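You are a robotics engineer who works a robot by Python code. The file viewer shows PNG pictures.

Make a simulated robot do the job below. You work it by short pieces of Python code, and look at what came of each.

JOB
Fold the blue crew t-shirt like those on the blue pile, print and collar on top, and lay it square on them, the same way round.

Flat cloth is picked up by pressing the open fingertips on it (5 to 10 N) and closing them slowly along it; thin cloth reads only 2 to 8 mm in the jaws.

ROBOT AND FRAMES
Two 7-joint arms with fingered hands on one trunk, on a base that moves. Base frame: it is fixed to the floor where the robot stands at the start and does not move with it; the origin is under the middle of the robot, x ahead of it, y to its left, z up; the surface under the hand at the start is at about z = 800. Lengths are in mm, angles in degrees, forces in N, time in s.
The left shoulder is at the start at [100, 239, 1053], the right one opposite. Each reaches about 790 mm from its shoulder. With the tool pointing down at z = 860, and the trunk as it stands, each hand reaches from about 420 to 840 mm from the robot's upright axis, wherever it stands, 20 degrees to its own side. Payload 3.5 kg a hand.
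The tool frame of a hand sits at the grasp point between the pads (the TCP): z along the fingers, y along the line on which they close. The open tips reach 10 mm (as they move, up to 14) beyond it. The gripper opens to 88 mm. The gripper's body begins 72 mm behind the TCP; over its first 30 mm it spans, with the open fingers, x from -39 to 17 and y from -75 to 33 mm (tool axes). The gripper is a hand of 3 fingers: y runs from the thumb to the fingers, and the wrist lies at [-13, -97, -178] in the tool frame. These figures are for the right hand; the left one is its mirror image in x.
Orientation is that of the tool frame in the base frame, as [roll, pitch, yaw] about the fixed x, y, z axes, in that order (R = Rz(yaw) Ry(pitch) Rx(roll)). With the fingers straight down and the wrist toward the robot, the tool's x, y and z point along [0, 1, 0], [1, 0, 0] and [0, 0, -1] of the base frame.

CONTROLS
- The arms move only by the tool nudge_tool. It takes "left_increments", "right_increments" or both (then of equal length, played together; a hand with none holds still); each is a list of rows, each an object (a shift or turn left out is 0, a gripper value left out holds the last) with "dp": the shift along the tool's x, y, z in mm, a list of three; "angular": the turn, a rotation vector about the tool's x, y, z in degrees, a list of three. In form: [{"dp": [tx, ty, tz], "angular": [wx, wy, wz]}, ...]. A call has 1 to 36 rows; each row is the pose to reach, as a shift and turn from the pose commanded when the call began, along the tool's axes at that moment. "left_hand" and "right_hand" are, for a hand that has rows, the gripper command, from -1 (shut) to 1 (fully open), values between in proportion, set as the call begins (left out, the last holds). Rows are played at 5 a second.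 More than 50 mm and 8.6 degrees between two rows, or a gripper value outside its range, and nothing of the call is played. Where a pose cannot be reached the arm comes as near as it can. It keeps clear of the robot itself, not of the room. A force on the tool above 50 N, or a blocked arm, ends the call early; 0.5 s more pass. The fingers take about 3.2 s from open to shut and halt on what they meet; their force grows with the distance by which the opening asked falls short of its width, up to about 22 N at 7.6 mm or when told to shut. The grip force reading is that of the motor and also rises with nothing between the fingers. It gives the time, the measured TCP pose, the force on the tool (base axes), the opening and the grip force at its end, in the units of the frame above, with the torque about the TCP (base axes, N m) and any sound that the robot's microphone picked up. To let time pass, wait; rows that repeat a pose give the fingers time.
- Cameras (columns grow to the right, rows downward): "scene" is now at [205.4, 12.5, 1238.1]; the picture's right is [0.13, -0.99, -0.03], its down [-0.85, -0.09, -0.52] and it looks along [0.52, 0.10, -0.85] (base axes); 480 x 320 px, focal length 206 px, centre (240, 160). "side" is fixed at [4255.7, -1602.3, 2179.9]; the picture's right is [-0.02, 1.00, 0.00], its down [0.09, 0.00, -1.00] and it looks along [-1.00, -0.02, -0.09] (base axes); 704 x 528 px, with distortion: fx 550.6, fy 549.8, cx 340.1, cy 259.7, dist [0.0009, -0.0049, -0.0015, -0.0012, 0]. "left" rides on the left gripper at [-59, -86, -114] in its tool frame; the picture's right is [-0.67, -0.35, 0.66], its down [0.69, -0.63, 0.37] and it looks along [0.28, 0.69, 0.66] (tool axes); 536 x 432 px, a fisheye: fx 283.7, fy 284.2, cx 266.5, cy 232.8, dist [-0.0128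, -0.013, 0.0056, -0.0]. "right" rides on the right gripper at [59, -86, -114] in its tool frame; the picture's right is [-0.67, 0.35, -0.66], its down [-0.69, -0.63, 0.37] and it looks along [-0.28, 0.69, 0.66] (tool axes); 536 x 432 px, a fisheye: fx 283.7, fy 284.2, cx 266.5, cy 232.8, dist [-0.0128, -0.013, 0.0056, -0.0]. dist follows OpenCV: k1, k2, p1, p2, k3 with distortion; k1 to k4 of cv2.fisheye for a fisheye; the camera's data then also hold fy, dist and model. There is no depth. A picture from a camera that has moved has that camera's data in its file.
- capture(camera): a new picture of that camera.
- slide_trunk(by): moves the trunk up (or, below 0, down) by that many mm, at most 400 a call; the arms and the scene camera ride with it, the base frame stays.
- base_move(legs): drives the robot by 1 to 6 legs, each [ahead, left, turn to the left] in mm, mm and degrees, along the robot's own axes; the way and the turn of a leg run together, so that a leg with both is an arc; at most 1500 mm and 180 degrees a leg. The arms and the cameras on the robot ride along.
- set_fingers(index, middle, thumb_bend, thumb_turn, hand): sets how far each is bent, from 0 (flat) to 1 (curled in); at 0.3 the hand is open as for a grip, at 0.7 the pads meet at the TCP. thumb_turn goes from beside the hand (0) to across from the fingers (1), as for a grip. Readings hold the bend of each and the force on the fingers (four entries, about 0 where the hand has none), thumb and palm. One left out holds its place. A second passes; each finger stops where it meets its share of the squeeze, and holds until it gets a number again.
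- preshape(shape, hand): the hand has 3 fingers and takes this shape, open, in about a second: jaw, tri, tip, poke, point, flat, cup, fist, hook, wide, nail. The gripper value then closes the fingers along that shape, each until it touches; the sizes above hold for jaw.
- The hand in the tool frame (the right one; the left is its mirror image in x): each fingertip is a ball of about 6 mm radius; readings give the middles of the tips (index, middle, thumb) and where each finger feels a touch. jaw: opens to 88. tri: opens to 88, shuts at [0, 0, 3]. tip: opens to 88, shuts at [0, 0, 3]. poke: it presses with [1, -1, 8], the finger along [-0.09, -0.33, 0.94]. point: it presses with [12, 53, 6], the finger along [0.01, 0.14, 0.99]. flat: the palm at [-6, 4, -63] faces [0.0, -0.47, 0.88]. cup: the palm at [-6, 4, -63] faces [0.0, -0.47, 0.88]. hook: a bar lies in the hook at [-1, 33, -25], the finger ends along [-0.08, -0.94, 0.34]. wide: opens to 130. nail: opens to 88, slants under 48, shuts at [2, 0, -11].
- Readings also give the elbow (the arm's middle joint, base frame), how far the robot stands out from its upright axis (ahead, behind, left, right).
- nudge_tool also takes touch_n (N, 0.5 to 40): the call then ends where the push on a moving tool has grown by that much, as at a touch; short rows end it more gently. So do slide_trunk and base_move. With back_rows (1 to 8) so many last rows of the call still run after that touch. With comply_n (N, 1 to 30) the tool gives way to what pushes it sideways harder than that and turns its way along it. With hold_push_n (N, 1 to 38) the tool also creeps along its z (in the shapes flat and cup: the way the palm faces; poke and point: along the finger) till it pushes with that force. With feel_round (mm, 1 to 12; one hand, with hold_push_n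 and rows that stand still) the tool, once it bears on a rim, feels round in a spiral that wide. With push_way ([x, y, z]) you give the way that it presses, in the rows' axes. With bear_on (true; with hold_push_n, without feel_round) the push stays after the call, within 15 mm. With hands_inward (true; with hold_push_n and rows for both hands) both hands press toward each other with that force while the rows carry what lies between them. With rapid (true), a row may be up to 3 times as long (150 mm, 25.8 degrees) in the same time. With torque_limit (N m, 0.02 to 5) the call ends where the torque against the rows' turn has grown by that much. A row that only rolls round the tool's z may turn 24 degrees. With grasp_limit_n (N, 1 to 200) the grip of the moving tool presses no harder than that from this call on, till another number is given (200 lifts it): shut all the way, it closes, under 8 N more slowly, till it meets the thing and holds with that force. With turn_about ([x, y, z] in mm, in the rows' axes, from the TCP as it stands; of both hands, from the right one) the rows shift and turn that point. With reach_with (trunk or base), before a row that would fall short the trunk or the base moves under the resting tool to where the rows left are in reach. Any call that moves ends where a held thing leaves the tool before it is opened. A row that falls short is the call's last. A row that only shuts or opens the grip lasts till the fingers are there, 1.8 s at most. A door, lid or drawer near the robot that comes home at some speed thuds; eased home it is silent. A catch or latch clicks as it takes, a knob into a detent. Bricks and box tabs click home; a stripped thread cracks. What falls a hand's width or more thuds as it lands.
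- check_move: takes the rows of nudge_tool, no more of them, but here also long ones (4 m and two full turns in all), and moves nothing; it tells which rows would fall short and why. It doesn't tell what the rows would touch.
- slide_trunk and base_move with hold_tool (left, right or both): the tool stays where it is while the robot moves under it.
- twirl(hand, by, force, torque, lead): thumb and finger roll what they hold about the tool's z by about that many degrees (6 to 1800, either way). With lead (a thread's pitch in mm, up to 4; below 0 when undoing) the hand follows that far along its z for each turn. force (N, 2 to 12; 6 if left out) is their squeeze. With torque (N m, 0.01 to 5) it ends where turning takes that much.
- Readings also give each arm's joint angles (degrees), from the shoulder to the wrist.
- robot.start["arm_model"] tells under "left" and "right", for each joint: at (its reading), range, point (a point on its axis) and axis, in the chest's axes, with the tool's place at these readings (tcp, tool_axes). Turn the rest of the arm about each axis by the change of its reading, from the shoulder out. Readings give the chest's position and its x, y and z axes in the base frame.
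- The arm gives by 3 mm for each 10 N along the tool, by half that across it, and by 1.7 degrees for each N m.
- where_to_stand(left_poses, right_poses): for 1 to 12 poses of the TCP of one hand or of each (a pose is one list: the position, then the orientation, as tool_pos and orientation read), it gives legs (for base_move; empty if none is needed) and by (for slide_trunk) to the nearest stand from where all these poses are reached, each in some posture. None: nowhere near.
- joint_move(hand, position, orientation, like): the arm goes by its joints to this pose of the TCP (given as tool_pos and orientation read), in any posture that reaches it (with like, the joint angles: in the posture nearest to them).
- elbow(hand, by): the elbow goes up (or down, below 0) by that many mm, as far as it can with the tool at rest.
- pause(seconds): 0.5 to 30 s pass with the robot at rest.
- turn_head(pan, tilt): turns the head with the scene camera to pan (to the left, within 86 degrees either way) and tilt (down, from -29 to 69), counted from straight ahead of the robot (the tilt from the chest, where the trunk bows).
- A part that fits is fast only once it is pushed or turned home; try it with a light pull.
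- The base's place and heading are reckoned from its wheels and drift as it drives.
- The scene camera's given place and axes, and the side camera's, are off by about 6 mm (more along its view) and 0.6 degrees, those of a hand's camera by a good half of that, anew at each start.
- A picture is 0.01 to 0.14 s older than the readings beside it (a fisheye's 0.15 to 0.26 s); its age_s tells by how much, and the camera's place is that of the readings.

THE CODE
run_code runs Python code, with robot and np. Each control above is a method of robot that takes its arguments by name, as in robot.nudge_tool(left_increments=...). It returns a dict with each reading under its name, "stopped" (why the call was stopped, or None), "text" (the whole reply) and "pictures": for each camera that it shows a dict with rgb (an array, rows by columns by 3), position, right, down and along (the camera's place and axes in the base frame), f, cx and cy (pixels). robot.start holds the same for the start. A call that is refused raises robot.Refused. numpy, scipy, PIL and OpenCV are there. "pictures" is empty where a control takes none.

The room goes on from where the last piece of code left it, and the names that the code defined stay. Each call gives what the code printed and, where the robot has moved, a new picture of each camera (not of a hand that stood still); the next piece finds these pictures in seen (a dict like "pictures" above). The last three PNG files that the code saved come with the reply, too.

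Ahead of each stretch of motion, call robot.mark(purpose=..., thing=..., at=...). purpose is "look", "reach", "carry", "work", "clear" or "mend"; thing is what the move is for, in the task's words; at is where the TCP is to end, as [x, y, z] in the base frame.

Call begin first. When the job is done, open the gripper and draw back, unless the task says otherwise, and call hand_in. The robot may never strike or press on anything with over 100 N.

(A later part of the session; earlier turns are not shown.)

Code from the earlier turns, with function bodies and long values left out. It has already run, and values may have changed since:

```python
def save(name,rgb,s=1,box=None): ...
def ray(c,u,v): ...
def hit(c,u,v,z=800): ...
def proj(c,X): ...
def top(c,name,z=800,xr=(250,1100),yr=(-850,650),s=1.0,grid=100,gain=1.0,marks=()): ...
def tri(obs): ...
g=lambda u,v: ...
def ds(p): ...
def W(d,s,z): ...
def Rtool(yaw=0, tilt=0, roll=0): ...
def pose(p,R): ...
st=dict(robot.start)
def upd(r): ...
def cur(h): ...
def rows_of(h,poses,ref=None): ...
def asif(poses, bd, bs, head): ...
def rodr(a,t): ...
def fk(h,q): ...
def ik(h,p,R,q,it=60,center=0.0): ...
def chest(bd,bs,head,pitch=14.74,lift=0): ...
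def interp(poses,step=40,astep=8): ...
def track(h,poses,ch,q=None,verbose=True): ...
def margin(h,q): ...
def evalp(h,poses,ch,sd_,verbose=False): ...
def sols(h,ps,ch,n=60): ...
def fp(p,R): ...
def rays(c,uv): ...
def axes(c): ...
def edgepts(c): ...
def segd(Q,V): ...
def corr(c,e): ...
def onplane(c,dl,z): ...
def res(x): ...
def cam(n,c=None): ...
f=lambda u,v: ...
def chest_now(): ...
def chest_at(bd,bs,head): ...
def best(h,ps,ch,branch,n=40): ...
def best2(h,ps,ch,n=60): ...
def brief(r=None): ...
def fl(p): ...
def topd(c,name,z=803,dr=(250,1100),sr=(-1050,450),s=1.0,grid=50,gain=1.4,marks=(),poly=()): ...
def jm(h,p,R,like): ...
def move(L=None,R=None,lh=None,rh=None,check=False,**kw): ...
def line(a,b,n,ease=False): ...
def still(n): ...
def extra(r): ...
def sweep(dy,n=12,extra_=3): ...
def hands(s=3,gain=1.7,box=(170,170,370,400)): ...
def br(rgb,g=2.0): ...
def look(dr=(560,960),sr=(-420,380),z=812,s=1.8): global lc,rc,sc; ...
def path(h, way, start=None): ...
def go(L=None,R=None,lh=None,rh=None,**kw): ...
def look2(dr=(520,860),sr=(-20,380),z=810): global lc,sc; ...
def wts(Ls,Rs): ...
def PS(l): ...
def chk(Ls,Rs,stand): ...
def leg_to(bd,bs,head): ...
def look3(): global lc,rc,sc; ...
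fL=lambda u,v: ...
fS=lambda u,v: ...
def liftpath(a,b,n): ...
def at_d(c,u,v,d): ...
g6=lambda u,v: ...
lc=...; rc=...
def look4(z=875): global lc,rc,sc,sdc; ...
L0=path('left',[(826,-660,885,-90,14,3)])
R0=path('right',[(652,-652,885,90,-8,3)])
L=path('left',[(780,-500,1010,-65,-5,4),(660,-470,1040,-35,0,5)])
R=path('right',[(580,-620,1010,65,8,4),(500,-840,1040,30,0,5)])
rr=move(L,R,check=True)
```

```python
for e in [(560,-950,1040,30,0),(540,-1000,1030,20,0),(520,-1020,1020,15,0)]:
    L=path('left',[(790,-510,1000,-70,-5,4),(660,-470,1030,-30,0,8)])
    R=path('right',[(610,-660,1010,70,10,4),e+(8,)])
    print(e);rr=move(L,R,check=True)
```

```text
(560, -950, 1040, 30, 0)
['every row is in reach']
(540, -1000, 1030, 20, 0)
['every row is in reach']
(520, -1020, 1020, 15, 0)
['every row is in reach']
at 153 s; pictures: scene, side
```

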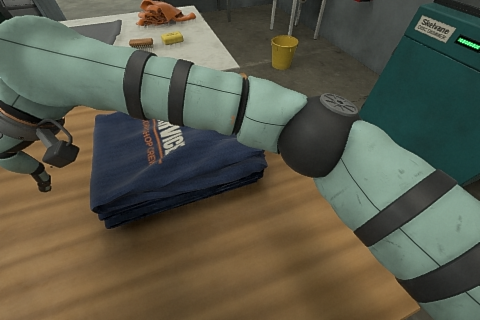

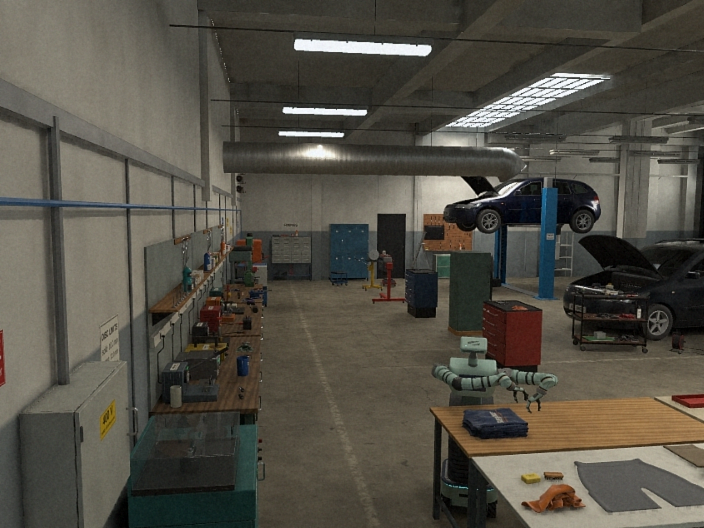

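```python
L=path('left',[(790,-510,1000,-70,-5,4),(660,-470,1030,-30,0,8)])
R=path('right',[(610,-660,1010,70,10,4),(540,-1000,1030,20,0,8)])
robot.mark(purpose='clear',thing='blue crew t-shirt',at=[float(x) for x in W(540,-1000,1030)])
r=move(L,R,1,1)
look4(880)
```

```text
left [ 659.1 -470.2 1030.8] [-179.9, 0.1, 69.0] F [-0.6, -1.7, -0.7] w 87.8 g 0.0 q [89.0, 146.3, -56.3, 127.9, 145.8, -68.7, 19.6]
right [  539.  -1000.9  1029.5] [179.8, -0.1, 119.0] F [-0.1, -0.3, 0.7] w 80.0 g 0.1 q [123.4, 87.2, -68.9, 130.7, 125.3, -78.6, 59.8]
t 156.4 base [ 175. -726.] -11.2 chest z 1026.0
elbows [ 324. -285. 1166.] [  265. -1261.  1158.]
at 157 s; pictures: scene, right, left, side, a.png, b.png, c.png
```

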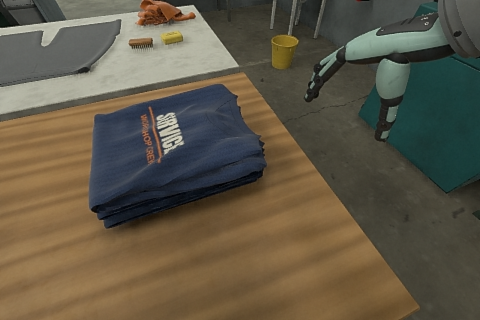

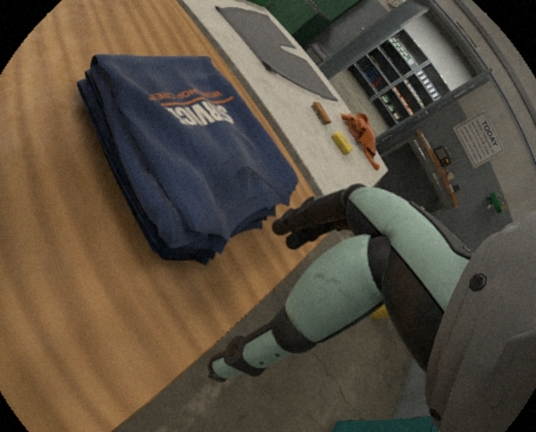

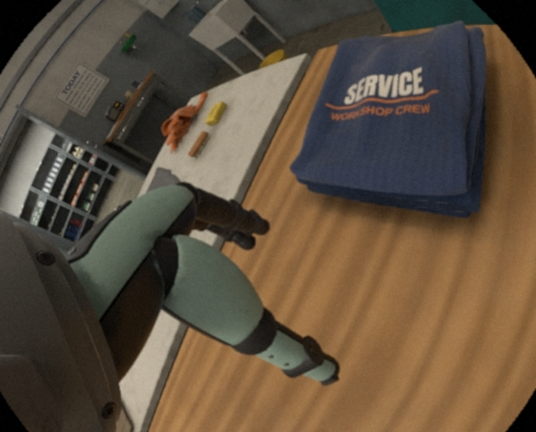

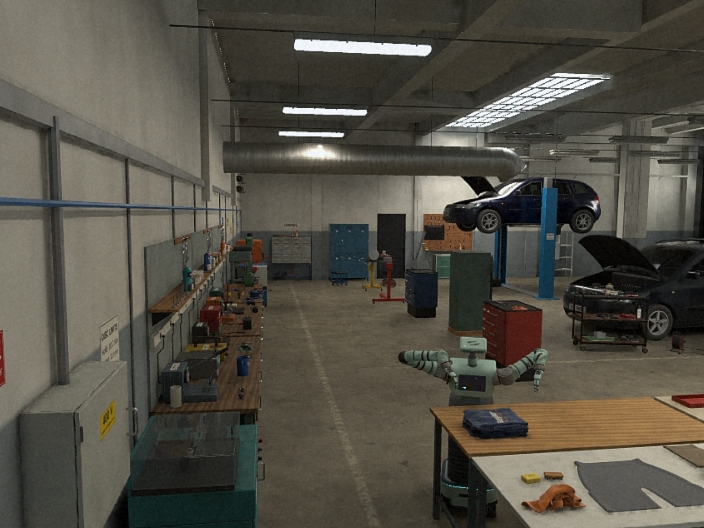

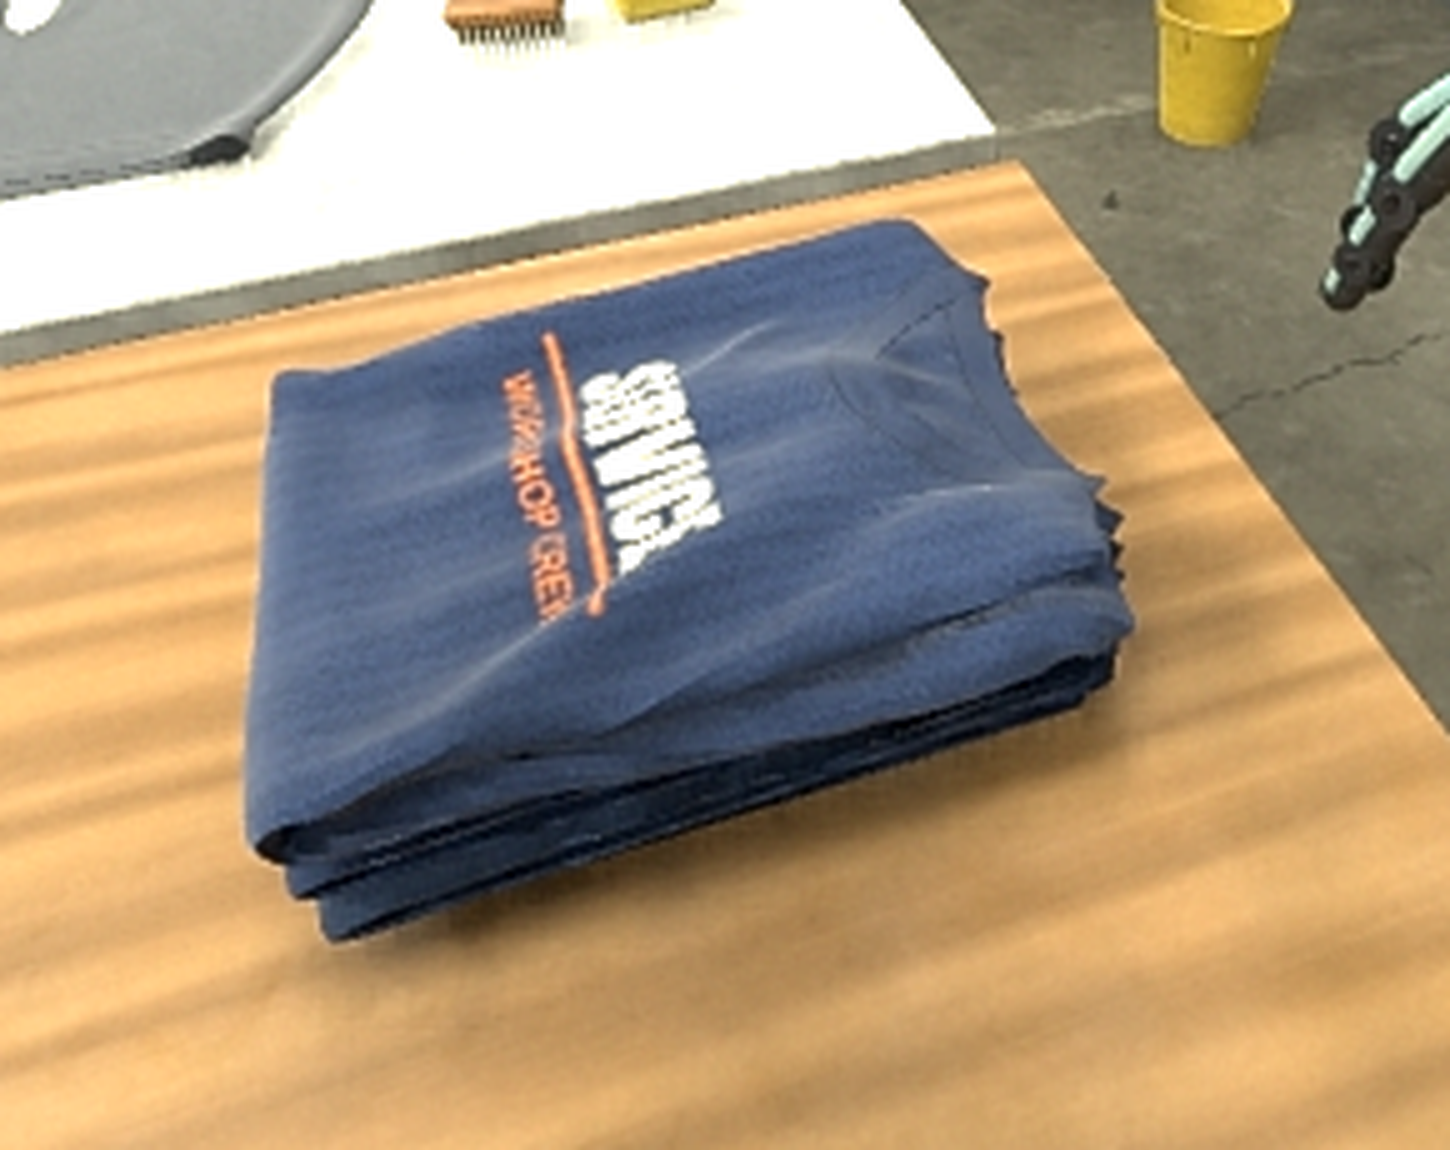

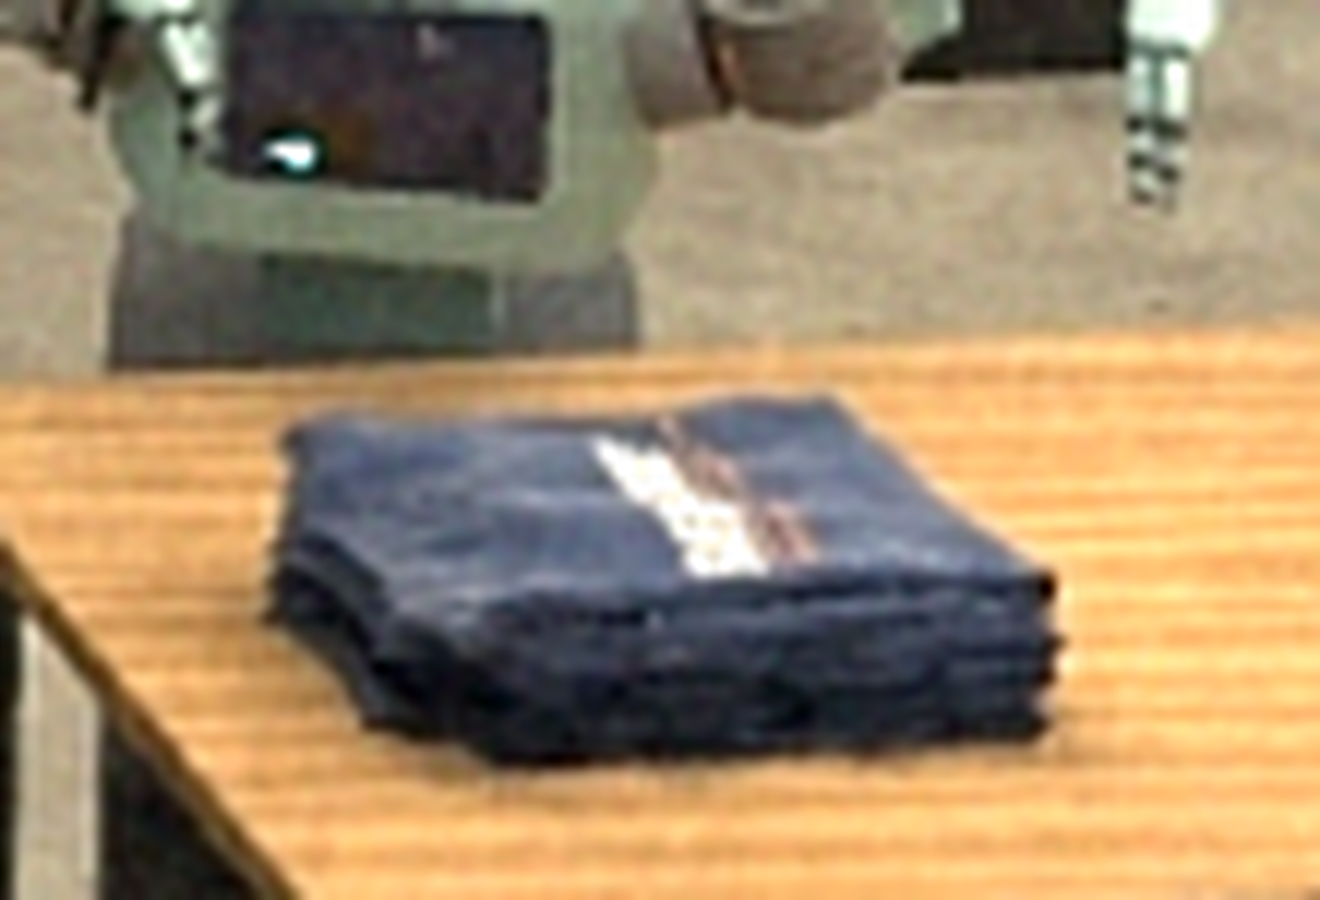

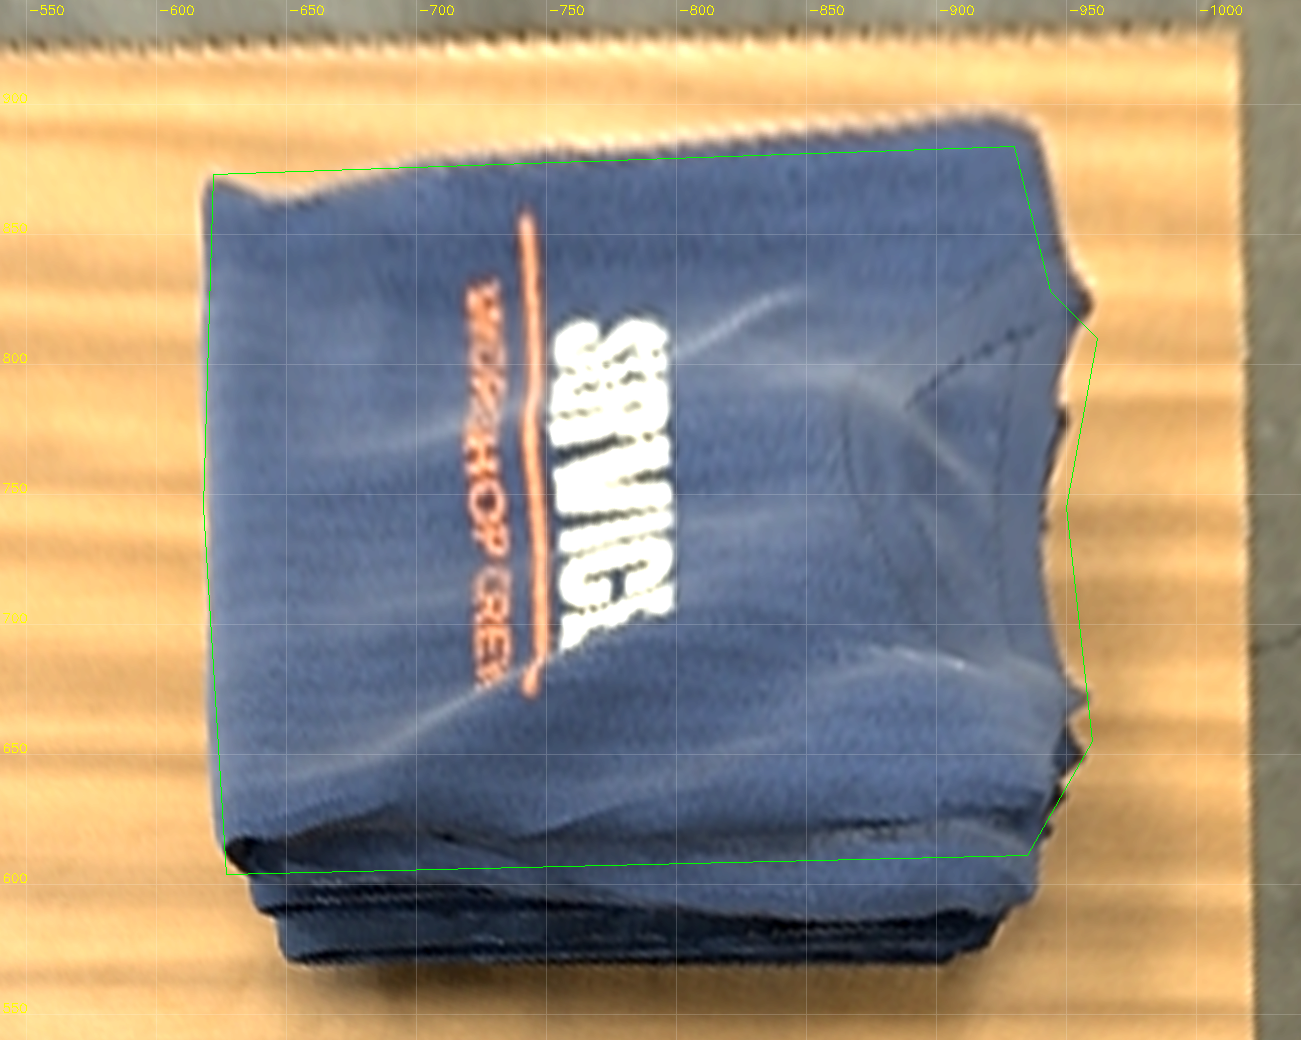

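```python
save('a.png',br(lc['rgb'],1.8),5,(275,5,505,230))
save('b.png',br(rc['rgb'],1.8),5,(60,35,315,280))
print(st['left_gripper_width'],st['right_gripper_width'])
r=robot.capture(camera='scene');print(r['text'][:200])
```

```text
87.8 80.0
taken
at 159 s; pictures: a.png, b.png
```

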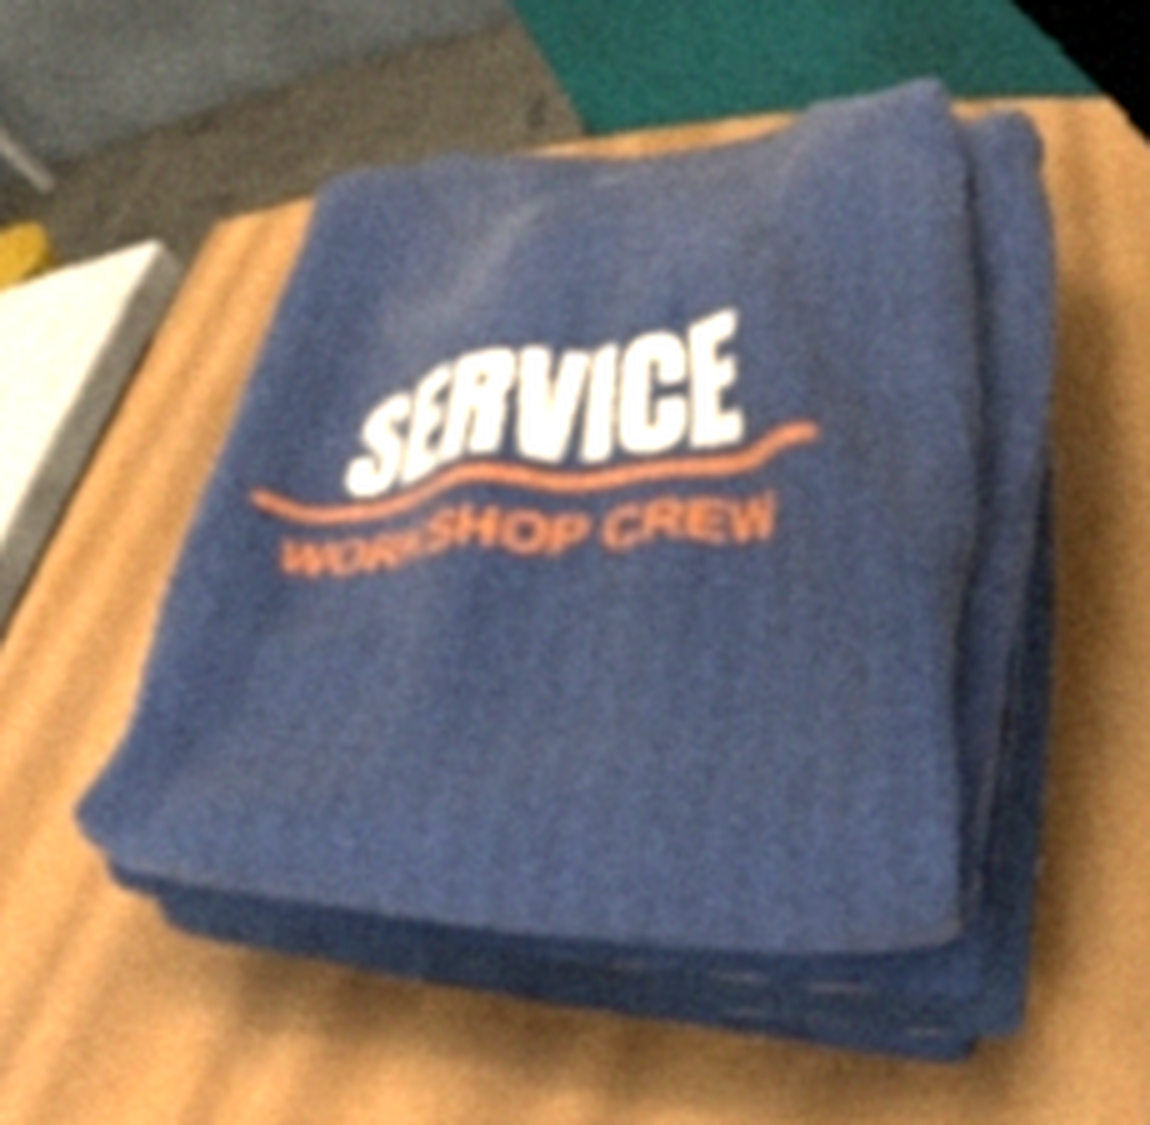

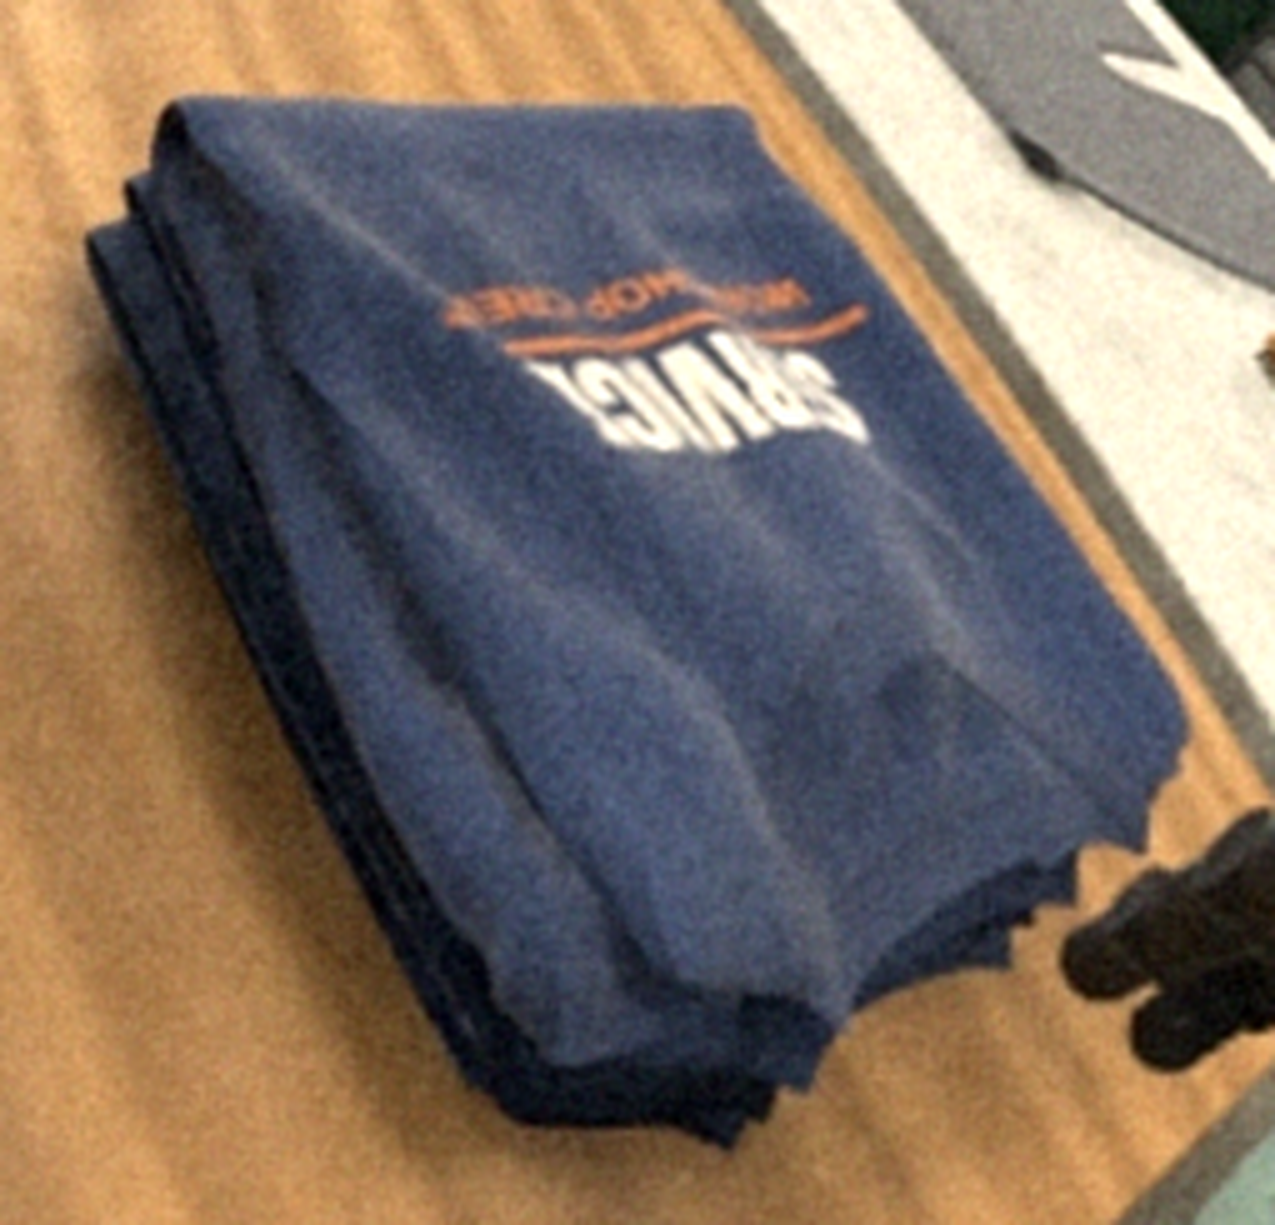

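Request:
hand_in()

```text
Handed in.
```

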